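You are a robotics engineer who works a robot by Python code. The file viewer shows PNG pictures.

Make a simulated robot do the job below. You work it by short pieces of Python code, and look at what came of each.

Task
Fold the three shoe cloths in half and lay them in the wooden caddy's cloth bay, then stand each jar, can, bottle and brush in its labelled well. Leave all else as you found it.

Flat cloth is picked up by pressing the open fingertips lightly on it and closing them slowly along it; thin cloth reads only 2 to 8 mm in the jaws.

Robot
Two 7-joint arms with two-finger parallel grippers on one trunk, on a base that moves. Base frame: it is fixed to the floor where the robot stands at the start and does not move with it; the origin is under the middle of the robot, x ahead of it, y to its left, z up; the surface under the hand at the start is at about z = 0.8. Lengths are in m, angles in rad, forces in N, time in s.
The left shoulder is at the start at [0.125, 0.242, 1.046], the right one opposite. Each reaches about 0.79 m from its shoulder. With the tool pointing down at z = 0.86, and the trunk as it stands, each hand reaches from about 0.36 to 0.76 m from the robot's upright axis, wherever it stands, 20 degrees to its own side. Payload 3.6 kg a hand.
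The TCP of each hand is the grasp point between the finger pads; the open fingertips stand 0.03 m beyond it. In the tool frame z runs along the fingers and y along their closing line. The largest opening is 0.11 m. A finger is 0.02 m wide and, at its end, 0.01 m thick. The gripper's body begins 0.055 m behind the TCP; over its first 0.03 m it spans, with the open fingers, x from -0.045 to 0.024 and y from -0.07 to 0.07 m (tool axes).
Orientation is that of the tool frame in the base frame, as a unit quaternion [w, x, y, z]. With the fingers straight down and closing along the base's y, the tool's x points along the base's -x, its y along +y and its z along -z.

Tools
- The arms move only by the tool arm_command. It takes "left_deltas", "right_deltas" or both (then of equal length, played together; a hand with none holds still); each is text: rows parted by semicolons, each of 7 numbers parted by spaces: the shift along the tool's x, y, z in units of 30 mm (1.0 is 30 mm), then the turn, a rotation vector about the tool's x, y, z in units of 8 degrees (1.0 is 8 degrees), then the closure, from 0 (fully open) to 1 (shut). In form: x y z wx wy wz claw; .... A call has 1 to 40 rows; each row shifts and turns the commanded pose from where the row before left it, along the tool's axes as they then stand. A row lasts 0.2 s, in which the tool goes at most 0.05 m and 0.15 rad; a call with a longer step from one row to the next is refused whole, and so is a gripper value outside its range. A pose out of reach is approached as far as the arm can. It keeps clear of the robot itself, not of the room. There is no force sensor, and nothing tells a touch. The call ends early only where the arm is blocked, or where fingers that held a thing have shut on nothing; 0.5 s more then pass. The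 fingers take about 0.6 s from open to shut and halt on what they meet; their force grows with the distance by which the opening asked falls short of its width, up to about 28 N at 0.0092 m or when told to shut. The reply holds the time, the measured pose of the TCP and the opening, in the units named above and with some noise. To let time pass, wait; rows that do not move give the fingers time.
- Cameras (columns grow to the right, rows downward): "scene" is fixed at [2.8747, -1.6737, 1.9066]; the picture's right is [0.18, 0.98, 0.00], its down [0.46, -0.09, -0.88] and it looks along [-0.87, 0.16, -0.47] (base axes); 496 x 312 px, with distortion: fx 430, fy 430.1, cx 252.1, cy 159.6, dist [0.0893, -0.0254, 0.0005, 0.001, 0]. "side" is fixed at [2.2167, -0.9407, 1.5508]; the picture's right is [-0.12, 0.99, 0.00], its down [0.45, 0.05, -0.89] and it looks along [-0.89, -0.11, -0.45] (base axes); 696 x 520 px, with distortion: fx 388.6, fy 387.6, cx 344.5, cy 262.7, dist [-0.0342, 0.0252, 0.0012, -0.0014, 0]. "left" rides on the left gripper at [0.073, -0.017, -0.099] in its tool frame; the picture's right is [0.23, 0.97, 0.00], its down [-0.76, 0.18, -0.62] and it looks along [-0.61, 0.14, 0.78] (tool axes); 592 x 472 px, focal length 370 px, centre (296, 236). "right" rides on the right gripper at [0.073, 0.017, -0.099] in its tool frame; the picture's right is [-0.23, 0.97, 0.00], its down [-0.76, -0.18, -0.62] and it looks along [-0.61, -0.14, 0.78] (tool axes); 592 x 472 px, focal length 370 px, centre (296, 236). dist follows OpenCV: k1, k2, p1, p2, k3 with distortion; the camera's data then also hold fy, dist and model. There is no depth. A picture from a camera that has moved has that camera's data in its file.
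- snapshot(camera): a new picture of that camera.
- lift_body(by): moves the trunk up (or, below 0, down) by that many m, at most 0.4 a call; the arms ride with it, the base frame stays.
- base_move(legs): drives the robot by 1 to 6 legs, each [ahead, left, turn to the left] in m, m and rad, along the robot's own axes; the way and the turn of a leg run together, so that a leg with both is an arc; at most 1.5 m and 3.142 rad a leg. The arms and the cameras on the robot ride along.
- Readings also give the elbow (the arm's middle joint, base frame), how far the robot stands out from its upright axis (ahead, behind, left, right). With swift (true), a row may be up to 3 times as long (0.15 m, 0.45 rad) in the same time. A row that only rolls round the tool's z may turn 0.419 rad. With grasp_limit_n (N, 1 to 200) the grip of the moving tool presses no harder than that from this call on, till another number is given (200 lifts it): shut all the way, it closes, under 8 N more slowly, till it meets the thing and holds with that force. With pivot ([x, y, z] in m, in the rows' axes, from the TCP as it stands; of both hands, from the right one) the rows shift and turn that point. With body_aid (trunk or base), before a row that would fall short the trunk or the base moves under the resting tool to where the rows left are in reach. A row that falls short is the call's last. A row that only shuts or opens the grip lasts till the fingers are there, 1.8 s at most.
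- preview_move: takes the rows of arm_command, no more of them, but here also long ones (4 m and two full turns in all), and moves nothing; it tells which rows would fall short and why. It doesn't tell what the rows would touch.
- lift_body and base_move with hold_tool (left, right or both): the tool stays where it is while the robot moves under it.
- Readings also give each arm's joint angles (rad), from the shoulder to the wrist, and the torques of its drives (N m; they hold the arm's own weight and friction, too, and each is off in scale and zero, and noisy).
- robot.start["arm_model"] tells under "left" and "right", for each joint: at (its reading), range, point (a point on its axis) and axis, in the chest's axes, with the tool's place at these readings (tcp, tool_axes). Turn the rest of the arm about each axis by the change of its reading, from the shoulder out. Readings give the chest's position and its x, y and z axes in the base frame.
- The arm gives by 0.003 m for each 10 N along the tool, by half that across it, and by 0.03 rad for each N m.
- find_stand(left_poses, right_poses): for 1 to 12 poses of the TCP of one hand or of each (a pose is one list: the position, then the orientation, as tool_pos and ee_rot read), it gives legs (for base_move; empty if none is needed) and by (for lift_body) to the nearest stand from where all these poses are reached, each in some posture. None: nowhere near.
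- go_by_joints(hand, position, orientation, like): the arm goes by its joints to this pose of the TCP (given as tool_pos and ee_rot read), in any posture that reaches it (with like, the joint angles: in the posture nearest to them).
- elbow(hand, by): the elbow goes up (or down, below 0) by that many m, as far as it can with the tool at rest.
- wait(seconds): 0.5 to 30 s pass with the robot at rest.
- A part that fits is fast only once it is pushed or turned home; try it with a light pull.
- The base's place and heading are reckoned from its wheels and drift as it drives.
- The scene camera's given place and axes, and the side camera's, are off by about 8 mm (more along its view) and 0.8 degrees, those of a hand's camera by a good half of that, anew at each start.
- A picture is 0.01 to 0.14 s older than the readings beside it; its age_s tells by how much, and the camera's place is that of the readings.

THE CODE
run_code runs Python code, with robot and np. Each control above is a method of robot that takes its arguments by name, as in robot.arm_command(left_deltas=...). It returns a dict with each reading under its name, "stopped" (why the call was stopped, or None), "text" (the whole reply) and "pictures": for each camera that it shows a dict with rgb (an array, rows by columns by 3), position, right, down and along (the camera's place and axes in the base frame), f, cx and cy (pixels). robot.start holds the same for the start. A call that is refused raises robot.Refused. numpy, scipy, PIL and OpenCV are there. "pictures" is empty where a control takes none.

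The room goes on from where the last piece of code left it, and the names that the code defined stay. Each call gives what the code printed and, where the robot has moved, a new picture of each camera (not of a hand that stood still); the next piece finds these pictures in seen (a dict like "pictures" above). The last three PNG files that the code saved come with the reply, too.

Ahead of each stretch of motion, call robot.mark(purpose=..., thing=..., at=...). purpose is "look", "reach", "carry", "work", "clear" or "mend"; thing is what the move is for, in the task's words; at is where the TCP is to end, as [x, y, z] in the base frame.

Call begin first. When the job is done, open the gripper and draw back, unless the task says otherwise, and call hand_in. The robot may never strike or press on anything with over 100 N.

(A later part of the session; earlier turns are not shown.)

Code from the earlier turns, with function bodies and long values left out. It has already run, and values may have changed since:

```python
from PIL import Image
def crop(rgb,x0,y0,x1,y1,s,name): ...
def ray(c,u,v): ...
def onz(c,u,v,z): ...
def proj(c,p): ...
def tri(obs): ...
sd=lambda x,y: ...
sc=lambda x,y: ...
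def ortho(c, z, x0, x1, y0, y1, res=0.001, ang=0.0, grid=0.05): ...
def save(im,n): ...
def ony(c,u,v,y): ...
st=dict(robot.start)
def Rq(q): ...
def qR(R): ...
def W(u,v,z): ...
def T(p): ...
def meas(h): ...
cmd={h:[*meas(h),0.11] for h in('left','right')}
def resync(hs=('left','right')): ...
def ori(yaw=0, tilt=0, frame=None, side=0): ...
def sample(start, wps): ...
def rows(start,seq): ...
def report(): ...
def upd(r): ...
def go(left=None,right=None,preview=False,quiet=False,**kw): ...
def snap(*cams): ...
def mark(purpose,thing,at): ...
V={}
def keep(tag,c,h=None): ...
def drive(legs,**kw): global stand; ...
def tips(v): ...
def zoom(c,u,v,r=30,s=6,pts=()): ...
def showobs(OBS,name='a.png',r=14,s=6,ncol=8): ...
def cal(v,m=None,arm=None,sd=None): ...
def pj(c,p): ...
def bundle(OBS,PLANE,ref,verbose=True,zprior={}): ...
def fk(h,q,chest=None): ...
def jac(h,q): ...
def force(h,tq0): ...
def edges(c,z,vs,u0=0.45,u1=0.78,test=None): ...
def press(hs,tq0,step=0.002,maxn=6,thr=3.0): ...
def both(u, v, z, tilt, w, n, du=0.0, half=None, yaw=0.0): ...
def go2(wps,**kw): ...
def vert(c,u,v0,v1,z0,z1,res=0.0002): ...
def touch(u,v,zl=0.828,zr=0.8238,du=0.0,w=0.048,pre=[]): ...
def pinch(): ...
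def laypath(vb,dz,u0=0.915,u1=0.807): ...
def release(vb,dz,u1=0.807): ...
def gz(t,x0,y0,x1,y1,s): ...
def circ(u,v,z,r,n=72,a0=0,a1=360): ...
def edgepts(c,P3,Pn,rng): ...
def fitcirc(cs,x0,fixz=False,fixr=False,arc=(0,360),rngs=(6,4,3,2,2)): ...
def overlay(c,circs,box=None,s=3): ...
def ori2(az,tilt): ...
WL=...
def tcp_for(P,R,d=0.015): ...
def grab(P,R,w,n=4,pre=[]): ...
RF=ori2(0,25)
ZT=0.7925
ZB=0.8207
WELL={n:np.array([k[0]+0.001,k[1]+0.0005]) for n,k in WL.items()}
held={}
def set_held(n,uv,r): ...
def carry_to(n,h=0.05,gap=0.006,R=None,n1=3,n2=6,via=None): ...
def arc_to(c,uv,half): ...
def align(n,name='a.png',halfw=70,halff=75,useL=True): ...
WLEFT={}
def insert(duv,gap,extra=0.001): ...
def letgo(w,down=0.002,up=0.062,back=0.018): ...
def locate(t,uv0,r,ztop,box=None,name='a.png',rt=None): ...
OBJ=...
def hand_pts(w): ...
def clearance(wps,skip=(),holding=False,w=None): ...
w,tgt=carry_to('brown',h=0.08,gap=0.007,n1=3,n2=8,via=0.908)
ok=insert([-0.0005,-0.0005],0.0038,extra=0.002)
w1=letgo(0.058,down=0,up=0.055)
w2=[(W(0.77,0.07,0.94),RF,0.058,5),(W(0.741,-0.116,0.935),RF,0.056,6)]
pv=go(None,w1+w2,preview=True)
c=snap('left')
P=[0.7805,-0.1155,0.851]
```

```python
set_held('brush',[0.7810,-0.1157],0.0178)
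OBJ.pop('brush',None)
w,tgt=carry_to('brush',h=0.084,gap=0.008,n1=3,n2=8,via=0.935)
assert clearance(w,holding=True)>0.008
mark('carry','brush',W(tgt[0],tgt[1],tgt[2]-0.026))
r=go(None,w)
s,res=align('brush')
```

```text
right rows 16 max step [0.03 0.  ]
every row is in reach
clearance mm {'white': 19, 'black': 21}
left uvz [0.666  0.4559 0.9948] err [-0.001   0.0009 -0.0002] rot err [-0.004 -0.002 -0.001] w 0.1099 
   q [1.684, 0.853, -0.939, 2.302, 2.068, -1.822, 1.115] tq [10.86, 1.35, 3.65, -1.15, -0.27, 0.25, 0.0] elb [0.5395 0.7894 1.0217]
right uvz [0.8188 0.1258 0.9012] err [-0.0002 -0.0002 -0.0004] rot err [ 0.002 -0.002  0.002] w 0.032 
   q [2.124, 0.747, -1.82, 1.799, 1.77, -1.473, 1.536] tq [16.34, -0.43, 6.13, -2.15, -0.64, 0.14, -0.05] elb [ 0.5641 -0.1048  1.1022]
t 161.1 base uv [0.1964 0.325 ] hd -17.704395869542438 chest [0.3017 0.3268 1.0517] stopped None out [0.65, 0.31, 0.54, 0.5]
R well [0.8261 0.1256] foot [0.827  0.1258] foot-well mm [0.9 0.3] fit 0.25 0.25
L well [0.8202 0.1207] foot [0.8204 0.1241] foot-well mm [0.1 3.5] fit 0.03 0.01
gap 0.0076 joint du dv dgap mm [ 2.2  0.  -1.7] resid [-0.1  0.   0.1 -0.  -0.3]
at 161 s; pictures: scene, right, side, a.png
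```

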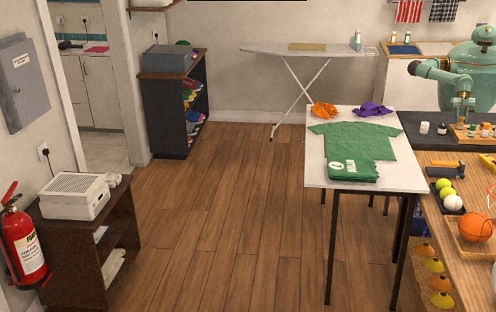

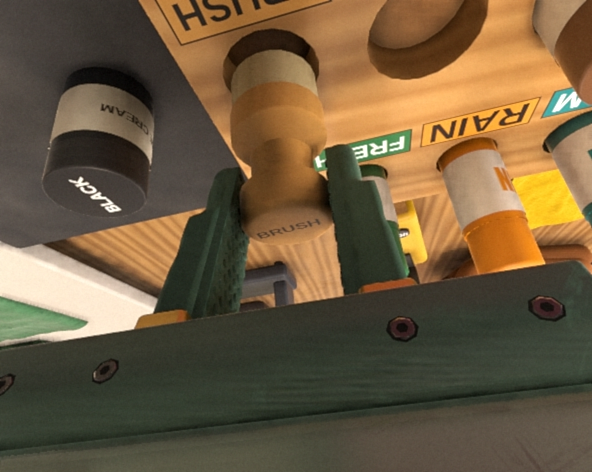

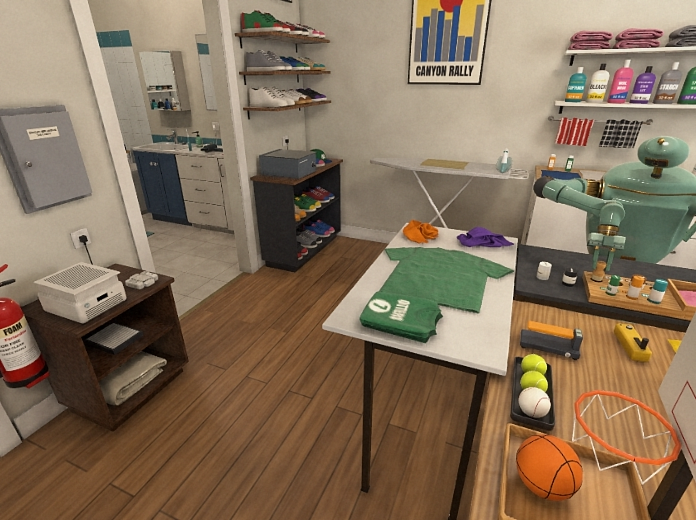

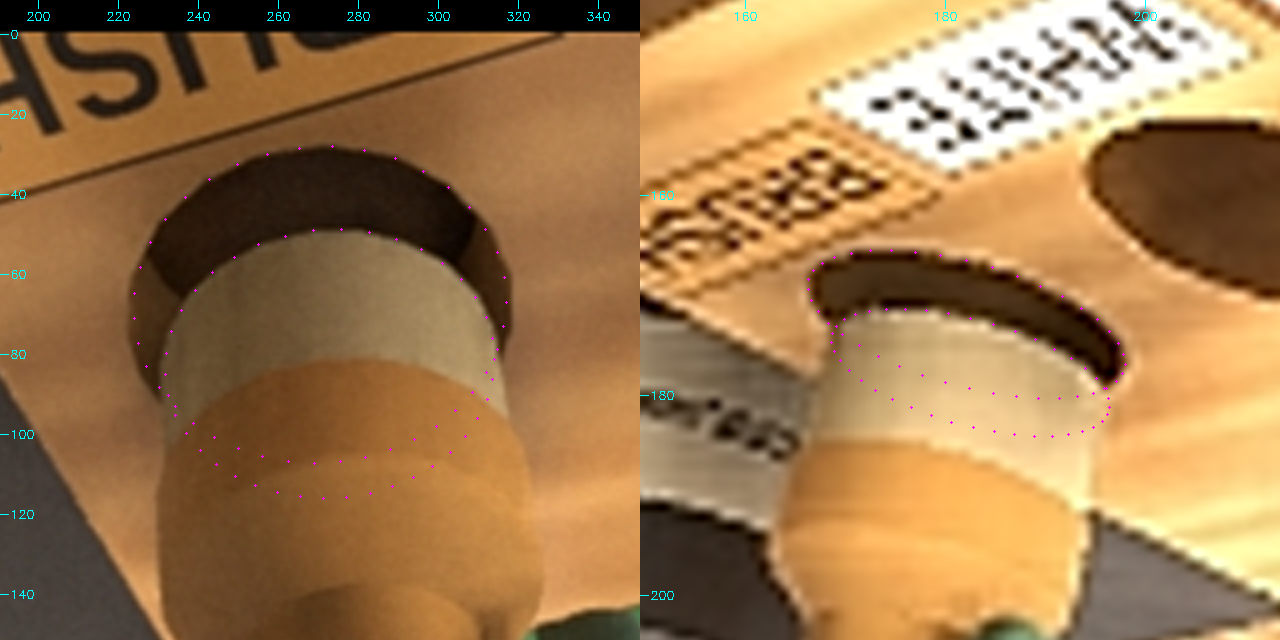

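```python
ok=insert([-0.0016,-0.0001],0.0063,extra=0.0015)
print('net lift',meas('right')[0][2]-held['z0'])
assert ok and meas('right')[0][2]-held['z0']<0.0125
OBJ['brush']=[*WELL['brush'],0.872,0.019]
RJ=ori2(70,10)
w1=letgo(0.05,down=0,up=0.052)
w2=[(W(0.834,0.018,0.925),RJ,0.064,10)]
pv=go(None,w1+w2,preview=True);assert 'every row is in reach' in pv['text']
assert clearance(w1+w2,skip=('brush',))>0.005
mark('clear','brush',w1[-1][0])
r=go(None,w1,quiet=True)
assert clearance(w2)>0.005
mark('reach','BLACK jar',W(0.84,0.033,0.856))
r=go(None,w2)
keep('R32',snap('right'))
xf,xt=locate('R32',[0.841,0.035],0.0212,0.8535,rt=0.0215)
c=snap('left');crop(c['rgb'],140,110,380,290,4,'b.png')
```

```text
entered, err [ 0.0006 -0.0007  0.0001] [15.91, -0.92, 6.12, -2.64, -0.65, 0.18, -0.01]
left uvz [0.666  0.4558 0.9947] err [-0.001   0.0008 -0.0003] rot err [-0.004 -0.002 -0.001] w 0.1099 
   q [1.684, 0.853, -0.939, 2.302, 2.068, -1.822, 1.115] tq [11.24, 0.98, 3.72, -0.94, -0.25, 0.22, 0.03] elb [0.5395 0.7894 1.0217]
right uvz [0.8178 0.1256 0.8753] err [ 0.0004 -0.0003  0.0015] rot err [-0.001 -0.003  0.003] w 0.032 
   q [2.07, 0.75, -1.831, 1.81, 1.696, -1.433, 1.548] tq [14.87, -0.63, 5.6, -1.79, -0.5, 0.15, 0.06] elb [ 0.5662 -0.1051  1.0879]
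t 162.8 base uv [0.1964 0.325 ] hd -17.704395869542438 chest [0.3018 0.3268 1.0518] stopped None out [0.64, 0.31, 0.54, 0.5]
net lift 0.00990000000000002
right rows 14 max step [0.026 0.125]
every row is in reach
clearance mm {'black': 33}
clearance mm {'brush': 22}
left uvz [0.6659 0.4558 0.9948] err [-0.0011  0.0008 -0.0002] rot err [-0.004 -0.002 -0.001] w 0.1099 
   q [1.689, 0.852, -0.939, 2.304, 2.072, -1.824, 1.119] tq [11.02, 1.18, 3.72, -1.2, -0.26, 0.21, 0.03] elb [0.5406 0.7895 1.022 ]
right uvz [0.8343 0.0183 0.9253] err [0.0003 0.0003 0.0003] rot err [-0.001  0.     0.001] w 0.064 
   q [2.025, 0.813, -1.604, 1.293, 2.365, -1.878, -0.131] tq [17.55, -0.43, 5.34, -1.32, -0.06, 0.36, 0.06] elb [ 0.5555 -0.1203  1.0799]
t 166.9 base uv [0.1964 0.325 ] hd -17.704395869542438 chest [0.3021 0.3268 1.0505] stopped None out [0.7, 0.31, 0.54, 0.51]
foot [0.8396 0.037  0.7925 0.0212] top [0.838  0.0344 0.8535 0.0212]
at 167 s; pictures: scene, right, side, a.png, b.png
```

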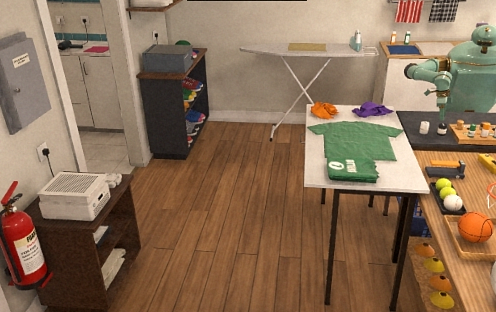

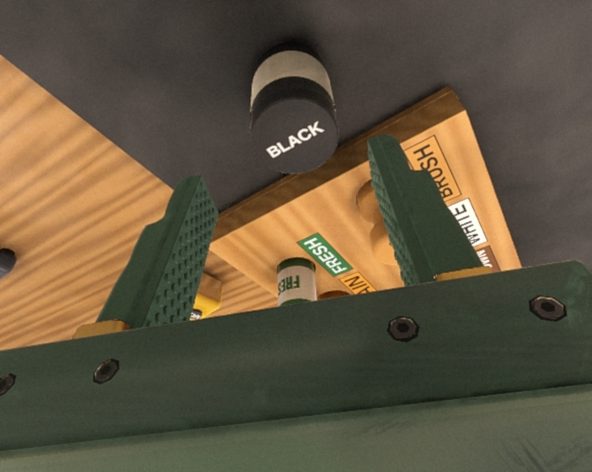

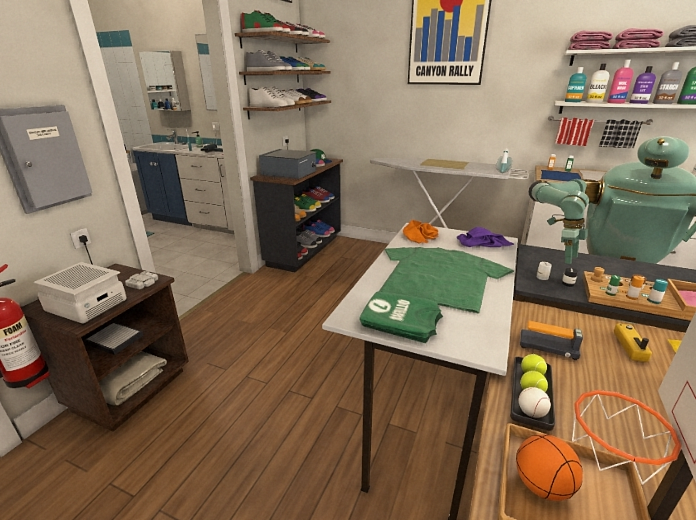

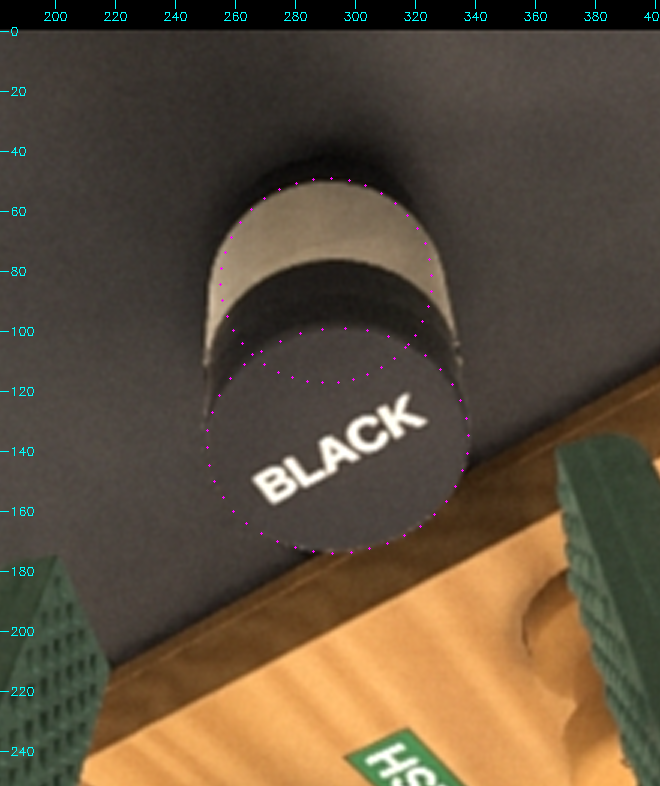

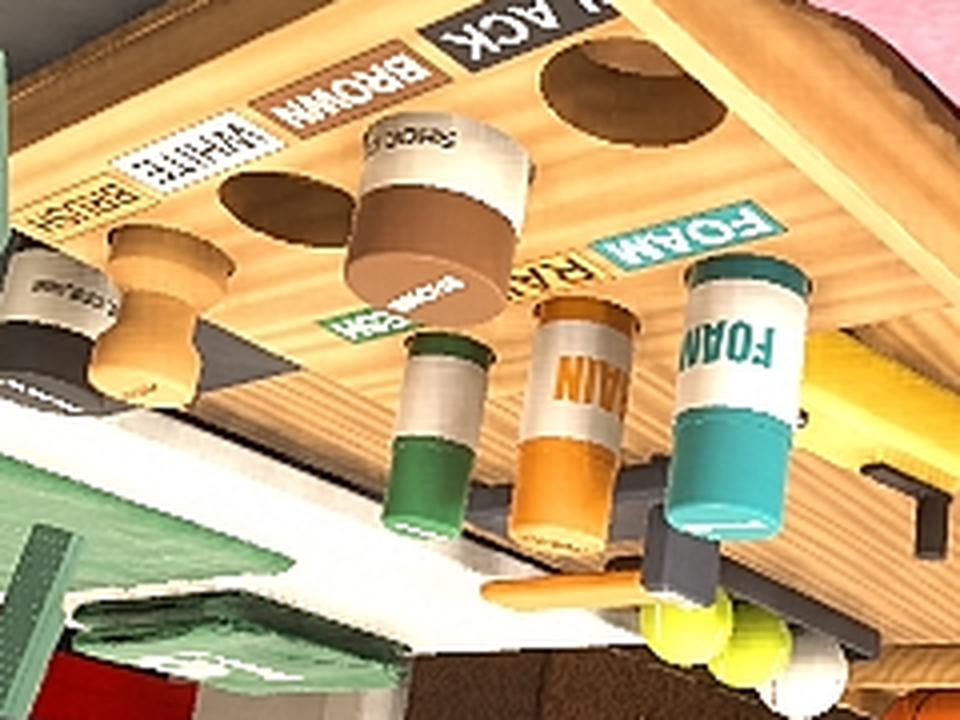

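```python
P=[0.8382,0.0342,0.841]
assert clearance([(tcp_for(P,RJ),RJ,0.064,4)],skip=('black',))>0.006
r=grab(P,RJ,0.064)
keep('R33',snap('right'))
c=cal(V['R33'])
xt=fitcirc([c],[0.838,0.0344,0.8535,0.0212],fixz=True)[0];print('top',xt)
cb=cal(V['R29'])
for z in(0.803,0.805,0.807):
    print(z,'brown label',fitcirc([cb],[0.9125,-0.0298,z,0.0218],fixz=True,fixr=True,arc=arc_to(cb,[0.9125,-0.0298],75))[0],'black label',fitcirc([c],[*xt[:2],z,0.0218],fixz=True,fixr=True,arc=arc_to(c,xt,70))[0])
save(overlay(c,[xt,[*xt[:2],ZT,0.0212],[*xt[:2],0.805,0.0218]],(180,40,400,300),3),'a.png')
```

```text
clearance mm {}
before closing err [-0.0002 -0.0002  0.0002]
left uvz [0.6657 0.4559 0.9949] err [-0.0013  0.0009 -0.0001] rot err [-0.004 -0.002 -0.001] w 0.1099 
   q [1.689, 0.853, -0.939, 2.304, 2.072, -1.824, 1.119] tq [11.05, 1.1, 3.83, -1.08, -0.3, 0.19, 0.03] elb [0.5406 0.7895 1.022 ]
right uvz [0.8371 0.0314 0.8564] err [-0.0002 -0.0003  0.0006] rot err [-0.004  0.003 -0.002] w 0.0436 
   q [1.878, 0.799, -1.588, 1.312, 2.218, -1.719, -0.183] tq [16.43, -0.43, 5.45, -1.73, -0.12, 0.29, -0.02] elb [ 0.5614 -0.1163  1.0469]
t 169.5 base uv [0.1964 0.325 ] hd -17.704395869542438 chest [0.3018 0.3268 1.0506] stopped None out [0.7, 0.31, 0.54, 0.51]
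top [0.838  0.0338 0.8535 0.0216]
0.803 brown label [ 0.9144 -0.0299  0.803   0.0218] black label [0.8386 0.0347 0.803  0.0218]
0.805 brown label [ 0.9127 -0.0297  0.805   0.0218] black label [0.8381 0.0338 0.805  0.0218]
0.807 brown label [ 0.9111 -0.0294  0.807   0.0218] black label [0.8375 0.033  0.807  0.0218]
at 170 s; pictures: scene, right, side, a.png
```

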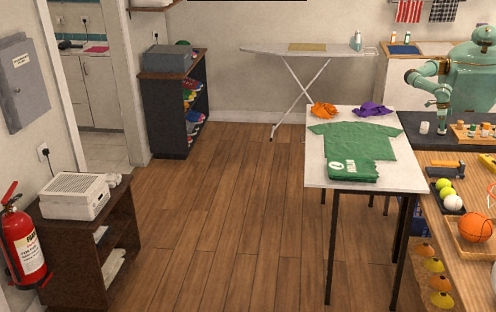

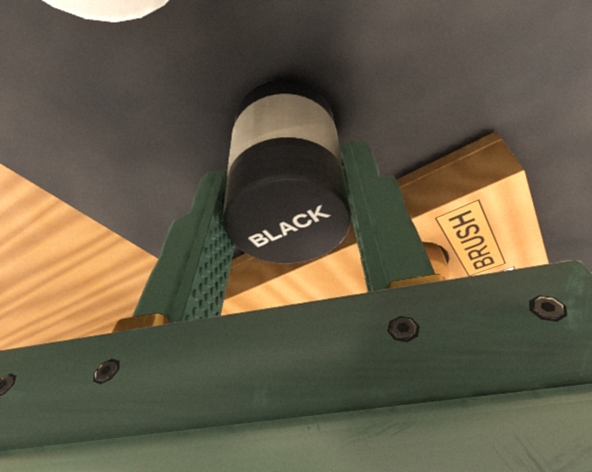

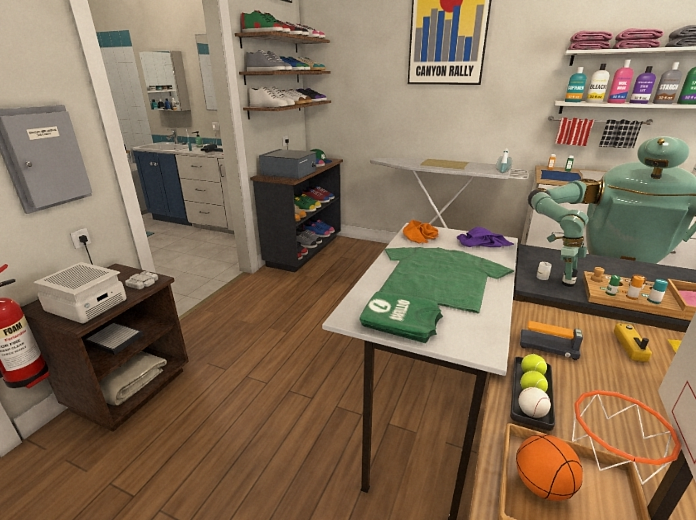

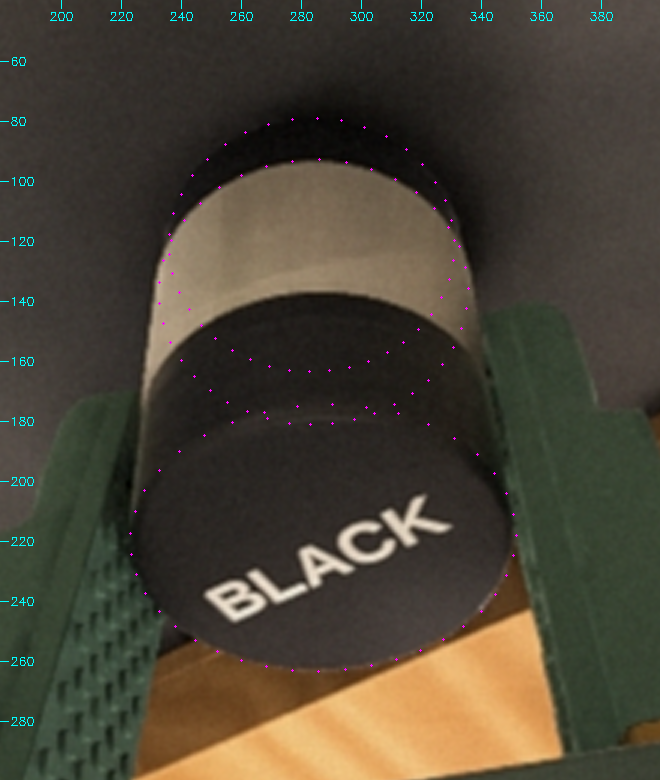

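```python
def align2(n,zref,rref,arcwL,arcfL,name='a.png'):
    cs={'R':cal(dict(h='right',c=snap('right'),p=meas('right')[0],R=meas('right')[1])),'L':cal(dict(h='left',c=snap('left'),p=meas('left')[0],R=meas('left')[1]))}
    p=T(meas('right')[0]);gap=p[2]-held['z0']-(ZB-ZT);ims=[];res={}
    for k,c in cs.items():
        zb=ZB if k=='R' else 0.829;w0=WELL[n] if k=='R' else WLEFT[n];a=np.mean(arc_to(c,w0,10))
        aw,af=((a-70,a+70),(a-70,a+70)) if k=='R' else ((a+arcwL[0],a+arcwL[1]),(a+arcfL[0],a+arcfL[1]))
        xw,ew=fitcirc([c],[*w0,zb,WL[n][3]],fixz=True,fixr=True,arc=aw,rngs=(7,4,3,2,2) if k=='R' else (1.5,1.5))
        f0=p[:2]+held['off']+(xw[:2]-WELL[n] if k=='L' else 0)
        xf,ef=fitcirc([c],[*f0,zb+gap+zref-(0.002 if k=='L' else 0),rref],fixz=True,fixr=True,arc=af,rngs=(4,3,2,2) if k=='R' else (3,2,1.5,1.5))
        ray_=xf[:3]-T(c['position']);sl=ray_[:2]/-ray_[2];res[k]=(xf[:2]-(0.002*sl if k=='L' else 0)-xw[:2],sl)
        print(k,'well',xw[:2],'jar',xf[:2],'jar-well mm',(1000*res[k][0]).round(1),'fit',round(ew,2),round(ef,2))
        m=pj(c,W(*xw[:3]))[0];rr,s=((80,4) if k=='R' else (40,8))
        ims.append(overlay(c,[xw,xf],(int(m[0])-rr,int(m[1])-rr,int(m[0])+rr,int(m[1])+rr),s))
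    A=np.array([[1,0,res['R'][1][0]],[0,1,res['R'][1][1]],[1,0,res['L'][1][0]],[0,1,res['L'][1][1]],[0,0,0.15]]);b=np.r_[res['R'][0],res['L'][0],0]
    s=np.linalg.lstsq(A,b,rcond=None)[0];print('gap %.4f'%gap,'joint du dv dgap mm',(1000*s).round(1),'resid',(1000*(A@s-b)).round(1))
    save(np.hstack(ims),name);return s,res
def over(n,zfoot,gap,nrows=8,bias=(0,0)):
    p0=T(cmd['right'][0]);R=cmd['right'][1]
    tgt=np.r_[WELL[n]-held['off']+bias,held['z0']+ZB-ZT+gap];d=tgt-p0;zc=held['z0']+zfoot-ZT
    w=[(W(p0[0]+0.03*d[0],p0[1]+0.03*d[1],zc-0.014),R,0,4),(W(p0[0]+0.4*d[0],p0[1]+0.4*d[1],zc+0.004),R,0,nrows//2),(W(p0[0]+0.98*d[0],p0[1]+0.98*d[1],zc-0.014),R,0,nrows//2+2),(W(*tgt),R,0,4)]
    pv=go(None,w,preview=True);assert 'every row is in reach' in pv['text']
    return w,tgt
set_held('black',[0.8381,0.0338],0.0216)
OBJ.pop('black',None)
w,tgt=over('black',0.892,0.009,bias=(0.0,0.0))
assert clearance(w,holding=True)>0.008
mark('carry','BLACK jar',W(tgt[0],tgt[1],tgt[2]-0.027))
r=go(None,w)
s,res=align2('black',0.0125,0.0218,(30,110),(-40,70))
```

```text
right rows 18 max step [0.036 0.   ]
every row is in reach
clearance mm {'brown': 19, 'brush': 19}
left uvz [0.6661 0.456  0.9947] err [-0.0009  0.001  -0.0003] rot err [-0.004 -0.002 -0.001] w 0.1099 
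   q [1.686, 0.853, -0.939, 2.302, 2.07, -1.824, 1.117] tq [11.2, 1.07, 3.9, -1.04, -0.29, 0.23, 0.03] elb [0.5406 0.7895 1.022 ]
right uvz [0.8197 0.319  0.893 ] err [-0.0005  0.0001 -0.0006] rot err [-0.001  0.    -0.002] w 0.0436 
   q [1.993, 0.185, -1.658, 1.203, 2.241, -1.655, 0.291] tq [19.43, 0.91, 5.69, -1.86, 0.02, 0.22, -0.01] elb [0.632  0.058  1.0819]
t 173.5 base uv [0.1964 0.325 ] hd -17.704395869542438 chest [0.3017 0.3269 1.0513] stopped None out [0.68, 0.31, 0.54, 0.34]
R well [0.8203 0.3229] jar [0.8209 0.3219] jar-well mm [ 0.5 -1. ] fit 0.26 0.24
L well [0.8171 0.3165] jar [0.8177 0.3183] jar-well mm [-1.9  4.1] fit 0.01 0.03
gap 0.0084 joint du dv dgap mm [ 1.7  0.7 -2.9] resid [ 0.1  0.1 -0.1 -0.1 -0.4]
at 174 s; pictures: scene, right, side, a.png
```

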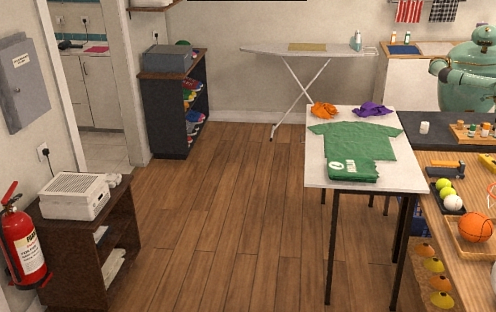

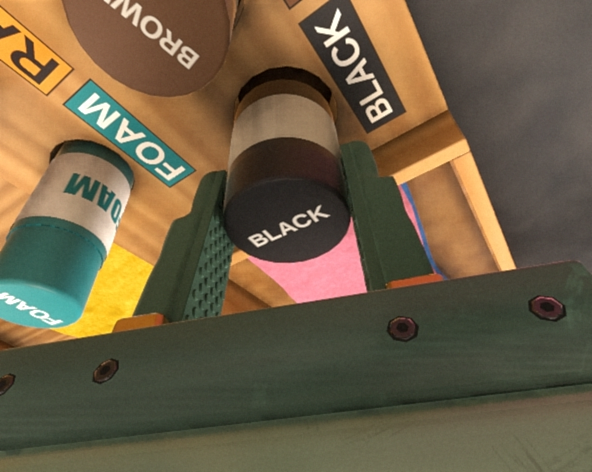

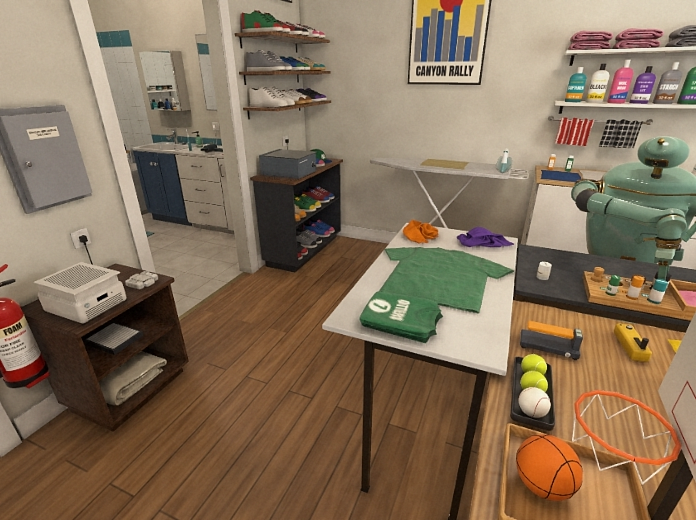

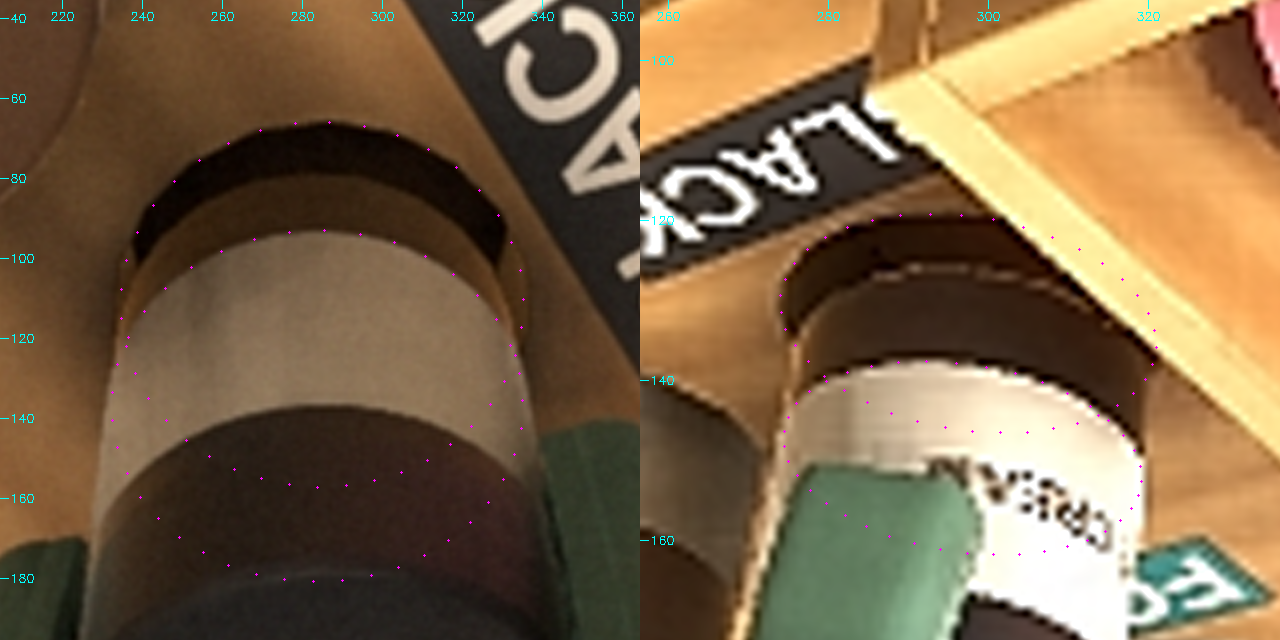

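```python
ok=insert([-0.0012,-0.0004],0.0062,extra=0.0015)
print('net lift',meas('right')[0][2]-held['z0'])
assert ok and meas('right')[0][2]-held['z0']<0.0125
OBJ['black']=[*WELL['black'],0.863,0.022]
w1=letgo(0.058,down=0,up=0.06)
w2=[(W(0.817,0.12,0.94),RJ,0.062,5),(W(0.818,-0.075,0.925),RJ,0.064,6)]
pv=go(None,w1+w2,preview=True);assert 'every row is in reach' in pv['text']
assert clearance(w1+w2,skip=('black',))>0.005
mark('clear','BLACK jar',w1[-1][0])
r=go(None,w1,quiet=True)
assert clearance(w2)>0.005
mark('reach','WHITE jar',W(0.822,-0.06,0.856))
r=go(None,w2)
keep('R34',snap('right'))
xf,xt=locate('R34',[0.822,-0.059],0.0212,0.8535,rt=0.0215)
c=snap('left');crop(c['rgb'],140,90,380,290,4,'b.png')
```

```text
entered, err [ 0.0002 -0.     -0.0006] [19.68, 0.35, 5.71, -2.08, 0.06, 0.26, 0.02]
left uvz [0.6661 0.456  0.9951] err [-0.0009  0.001   0.0001] rot err [-0.004 -0.002 -0.001] w 0.1099 
   q [1.682, 0.853, -0.939, 2.302, 2.065, -1.822, 1.115] tq [10.75, 0.94, 3.77, -1.08, -0.29, 0.22, 0.06] elb [0.5395 0.7893 1.0219]
right uvz [0.8191 0.3185 0.8666] err [ 0.0001 -0.      0.0007] rot err [-0.001 -0.002 -0.002] w 0.0436 
   q [1.953, 0.187, -1.689, 1.213, 2.19, -1.592, 0.269] tq [18.44, 0.02, 4.84, -1.54, -0.19, 0.37, 0.05] elb [0.6322 0.0571 1.0699]
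t 175.6 base uv [0.1964 0.325 ] hd -17.704395869542438 chest [0.301  0.3269 1.052 ] stopped None out [0.68, 0.31, 0.54, 0.34]
net lift 0.010199999999999987
right rows 15 max step [0.048 0.   ]
every row is in reach
clearance mm {'foam': 26, 'brown': 25, 'brush': 36}
clearance mm {'brown': 34, 'brush': 36, 'black': 36}
left uvz [0.6663 0.456  0.9949] err [-0.0007  0.001  -0.0001] rot err [-0.004 -0.002 -0.001] w 0.1099 
   q [1.681, 0.853, -0.939, 2.302, 2.065, -1.822, 1.114] tq [11.01, 0.45, 3.73, -1.28, -0.24, 0.2, 0.02] elb [0.5395 0.7893 1.0219]
right uvz [ 0.8175 -0.0748  0.925 ] err [-0.0005  0.0002  0.    ] rot err [ 0.004  0.005 -0.001] w 0.0634 
   q [2.023, 0.96, -1.606, 1.216, 2.398, -1.939, -0.318] tq [16.24, -1.12, 5.1, -0.91, -0.04, 0.34, 0.05] elb [ 0.5229 -0.1529  1.0769]
t 179.8 base uv [0.1964 0.325 ] hd -17.704395869542438 chest [0.3012 0.3269 1.0521] stopped None out [0.68, 0.31, 0.54, 0.54]
foot [ 0.8201 -0.0583  0.7925  0.0212] top [ 0.8205 -0.0576  0.8535  0.0217]
at 180 s; pictures: scene, right, side, a.png, b.png
```

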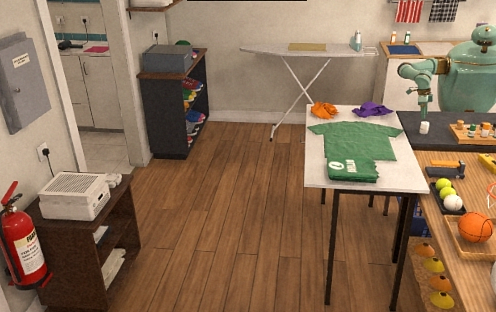

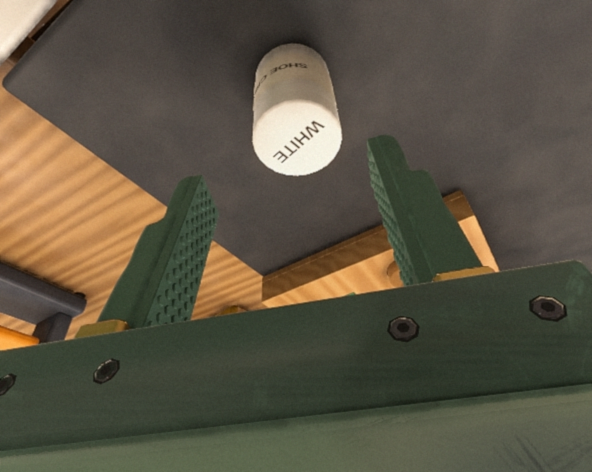

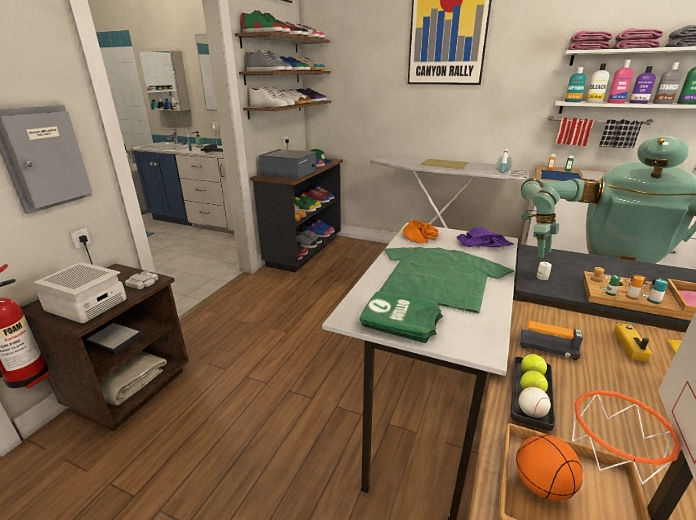

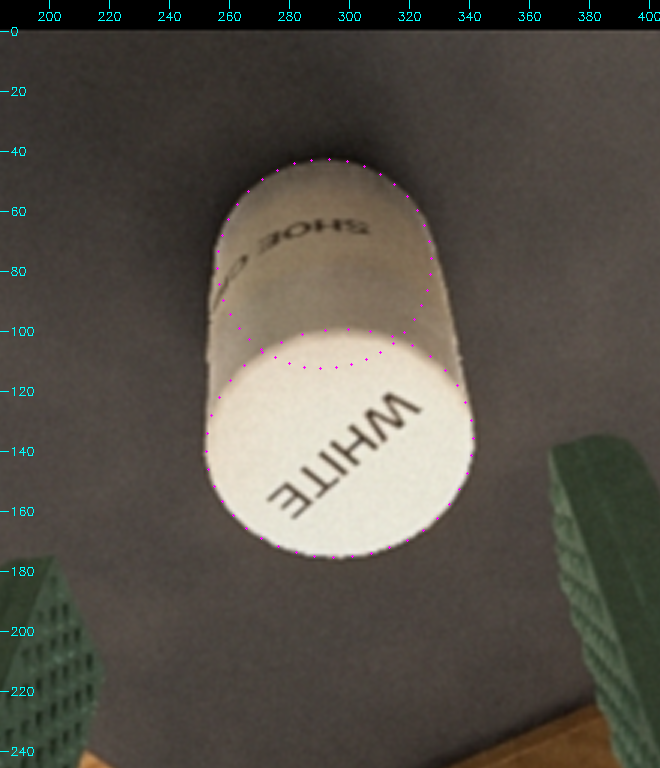

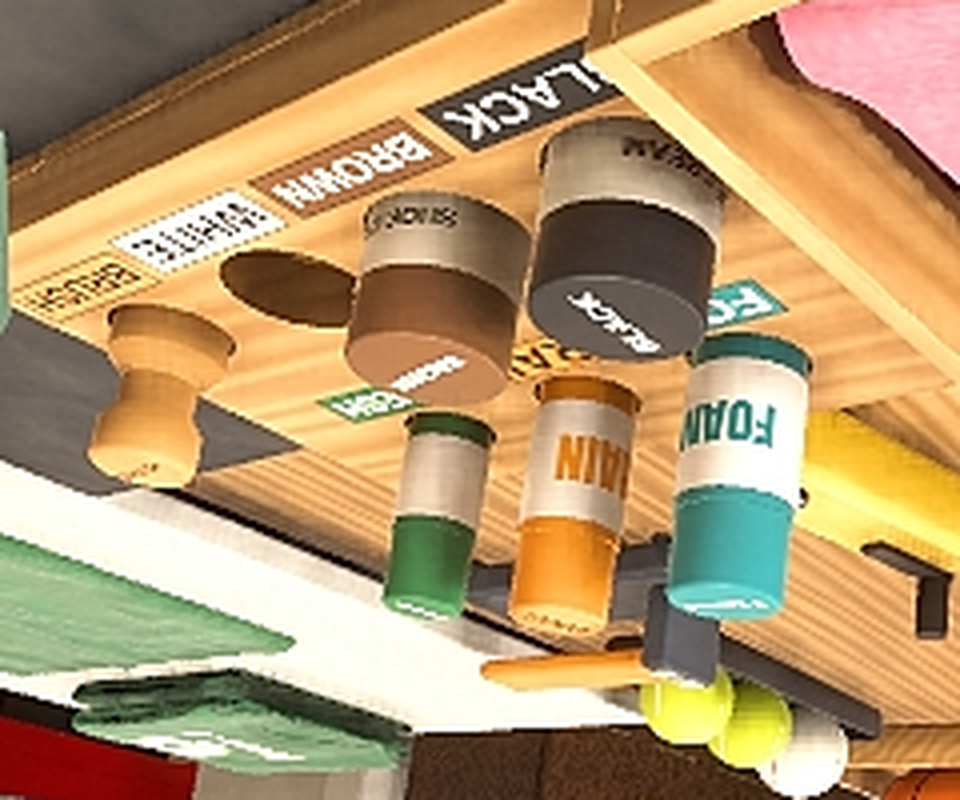

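```python
P=[0.8208,-0.058,0.841]
r=grab(P,RJ,0.064)
assert 0.040<st['right_grip_width']<0.046
keep('R35',snap('right'))
xf,xt=locate('R35',[0.8205,-0.058],0.0212,0.8535,rt=0.0215,name='b.png')
assert np.linalg.norm(xf[:2]-xt[:2])<0.003
set_held('white',0.5*(xf[:2]+xt[:2]),0.0216)
OBJ.pop('white',None)
w,tgt=over('white',0.897,0.009,bias=(-0.001,-0.0003))
assert clearance(w,holding=True)>0.008
mark('carry','WHITE jar',W(tgt[0],tgt[1],tgt[2]-0.027))
r=go(None,w)
s,res=align2('white',0.0,0.0212,(0,100),(-5,80))
```

```text
before closing err [0.0002 0.0002 0.0001]
left uvz [0.6664 0.4558 0.9949] err [-0.0006  0.0008 -0.0001] rot err [-0.004 -0.002 -0.001] w 0.1099 
   q [1.682, 0.853, -0.939, 2.302, 2.065, -1.822, 1.115] tq [11.47, 0.91, 3.82, -1.17, -0.22, 0.21, 0.02] elb [0.5395 0.7893 1.0219]
right uvz [ 0.82   -0.0608  0.856 ] err [ 0.0001 -0.0003  0.0002] rot err [ 0.001 -0.001 -0.002] w 0.0436 
   q [1.869, 0.962, -1.583, 1.269, 2.251, -1.747, -0.379] tq [16.02, 0.36, 5.99, -0.64, 0.02, 0.42, -0.04] elb [ 0.5251 -0.1532  1.0472]
t 182.3 base uv [0.1964 0.325 ] hd -17.704395869542438 chest [0.3013 0.3267 1.052 ] stopped None out [0.68, 0.31, 0.54, 0.54]
foot [ 0.8208 -0.0582  0.7925  0.0212] top [ 0.8212 -0.058   0.8535  0.0217]
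right rows 18 max step [0.031 0.   ]
every row is in reach
clearance mm {'brown': 22, 'brush': 18}
left uvz [0.6664 0.456  0.995 ] err [-0.0006  0.001   0.    ] rot err [-0.004 -0.002 -0.001] w 0.1099 
   q [1.686, 0.853, -0.939, 2.302, 2.068, -1.824, 1.117] tq [10.99, 0.94, 3.66, -1.06, -0.29, 0.24, 0.0] elb [0.5395 0.7893 1.0219]
right uvz [0.8219 0.1886 0.893 ] err [-0.0001  0.0001 -0.0002] rot err [ 0.001 -0.001  0.001] w 0.0436 
   q [1.993, 0.531, -1.655, 1.412, 2.244, -1.677, 0.164] tq [18.66, 0.27, 5.99, -1.57, -0.12, 0.41, 0.07] elb [ 0.604  -0.0466  1.079 ]
t 186.4 base uv [0.1964 0.325 ] hd -17.704395869542438 chest [0.3018 0.3268 1.0515] stopped None out [0.68, 0.31, 0.54, 0.44]
R well [0.8215 0.1931] jar [0.8228 0.191 ] jar-well mm [ 1.3 -2.1] fit 0.22 0.27
L well [0.8191 0.1855] jar [0.82   0.1877] jar-well mm [-1.6  5.7] fit 0.05 0.01
gap 0.0088 joint du dv dgap mm [ 2.5 -0.3 -3.4] resid [ 0.   0.  -0.  -0.  -0.5]
at 186 s; pictures: scene, right, side, b.png, a.png
```

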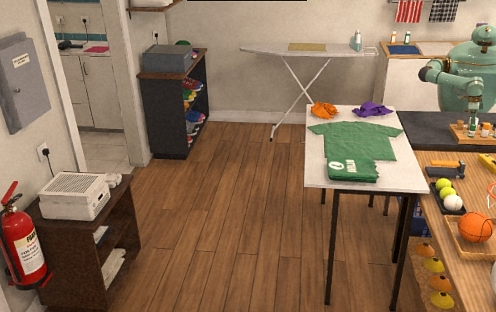

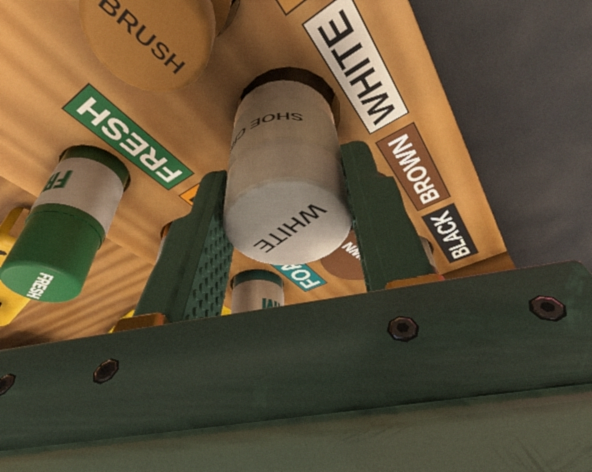

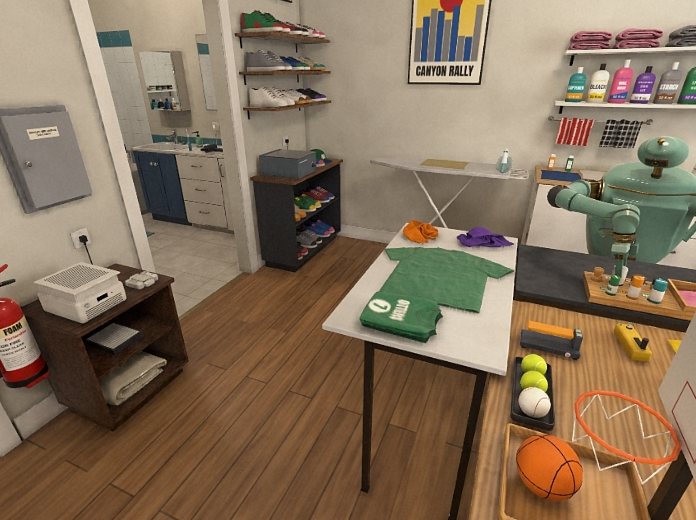

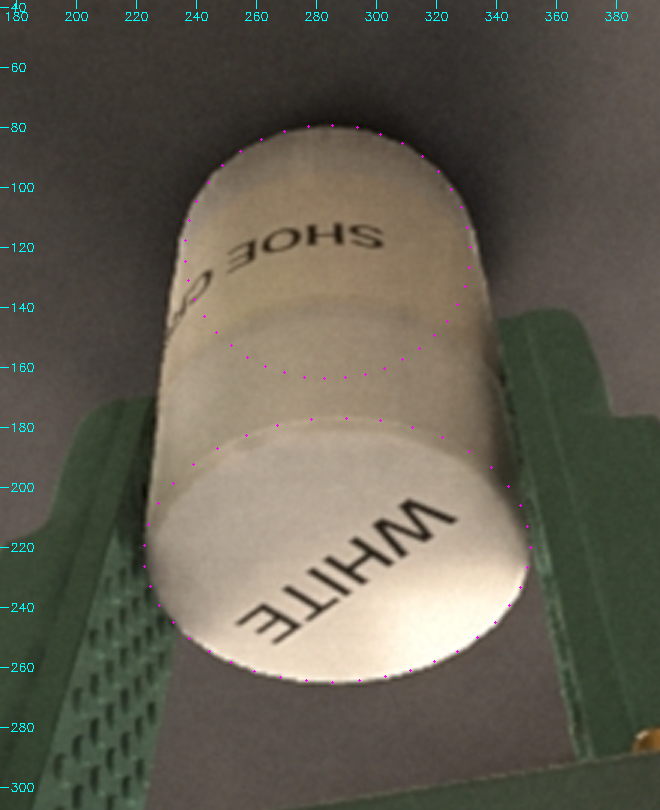

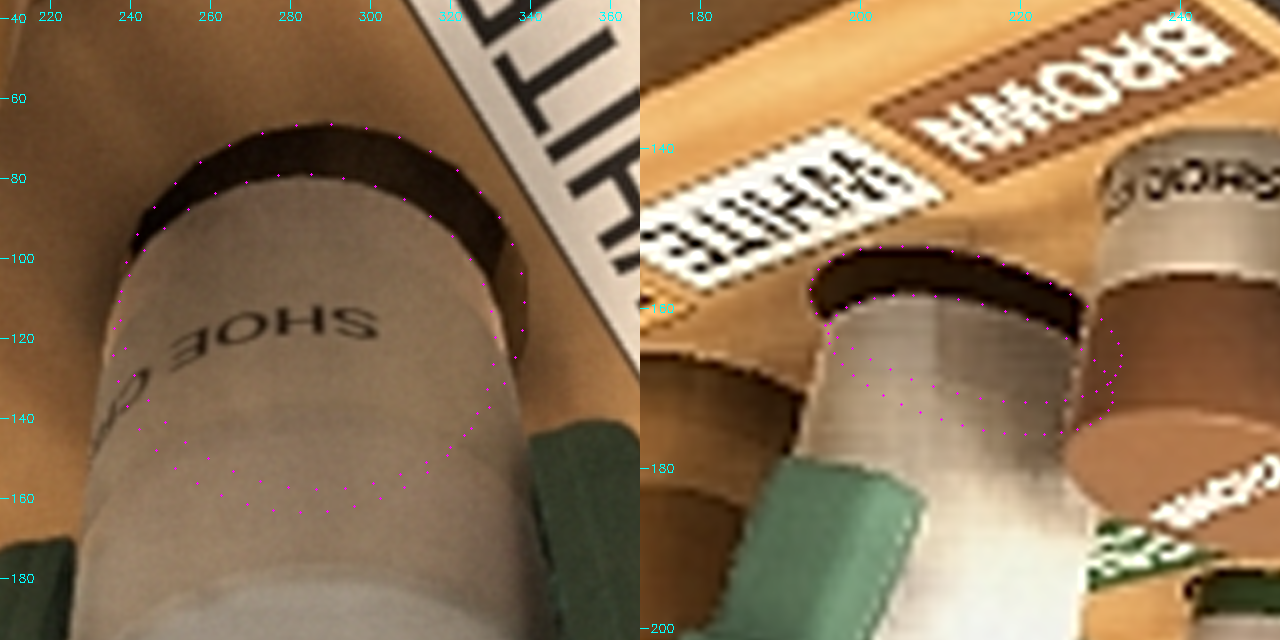

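```python
ok=insert([-0.0023,0.0003],0.0058,extra=0.0017)
print('net lift',meas('right')[0][2]-held['z0'])
assert ok and meas('right')[0][2]-held['z0']<0.0125
OBJ['white']=[*WELL['white'],0.863,0.022]
w1=letgo(0.058,down=0,up=0.07)
w2=[(W(0.73,0.12,1.03),ori2(45,12),0.11,5)]
pv=go(None,w1+w2,preview=True);assert 'every row is in reach' in pv['text']
assert clearance(w1+w2,skip=('white',))>0.005
mark('clear','WHITE jar',w2[-1][0])
r=go(None,w1+w2)
cl_,cr_,cs_=snap('left','right','side')
save(np.array(Image.fromarray(cl_['rgb'][::-1,::-1][150:472]).resize((1480,805),Image.LANCZOS)),'a.png')
save(np.array(Image.fromarray(cr_['rgb'][::-1,::-1][130:472]).resize((1480,855),Image.LANCZOS)),'b.png')
crop(cs_['rgb'],500,225,696,345,6,'c.png')
```

```text
entered, err [-0.     -0.0004 -0.    ] [18.2, -0.48, 6.11, -2.1, 0.02, 0.23, -0.03]
left uvz [0.6664 0.456  0.9949] err [-0.0006  0.001  -0.0001] rot err [-0.004 -0.002 -0.001] w 0.1099 
   q [1.686, 0.853, -0.939, 2.302, 2.068, -1.824, 1.117] tq [11.16, 1.07, 3.77, -1.06, -0.26, 0.2, 0.03] elb [0.5395 0.7893 1.0219]
right uvz [0.8196 0.1885 0.8662] err [-0.0001 -0.0003  0.0005] rot err [ 0.001 -0.001  0.001] w 0.0436 
   q [1.943, 0.539, -1.658, 1.433, 2.182, -1.628, 0.154] tq [18.06, 0.36, 6.03, -1.25, -0.1, 0.41, 0.01] elb [ 0.6037 -0.0486  1.064 ]
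t 188.5 base uv [0.1964 0.325 ] hd -17.704395869542438 chest [0.3018 0.327  1.0515] stopped None out [0.68, 0.31, 0.54, 0.44]
net lift 0.010199999999999987
right rows 9 max step [0.035 0.088]
every row is in reach
clearance mm {'rain': 32, 'fresh': 36, 'brown': 28, 'brush': 26}
left uvz [0.6663 0.4562 0.9948] err [-0.0007  0.0012 -0.0002] rot err [-0.006 -0.001 -0.   ] w 0.1099 
   q [1.688, 0.853, -0.939, 2.302, 2.07, -1.824, 1.117] tq [11.72, 0.6, 3.75, -0.97, -0.24, 0.12, 0.11] elb [0.5403 0.7896 1.0221]
right uvz [0.7296 0.1202 1.0303] err [-0.0004  0.0002  0.0003] rot err [-0.    -0.001 -0.   ] w 0.1096 
   q [2.433, 0.841, -1.752, 1.813, 2.522, -1.827, 0.764] tq [12.97, -1.99, 5.32, -4.55, -0.05, 0.19, 0.04] elb [ 0.5196 -0.1266  1.1629]
t 191.0 base uv [0.1964 0.325 ] hd -17.704395869542438 chest [0.302  0.3271 1.051 ] stopped None out [0.59, 0.31, 0.54, 0.52]
at 191 s; pictures: scene, right, side, a.png, b.png, c.png
```

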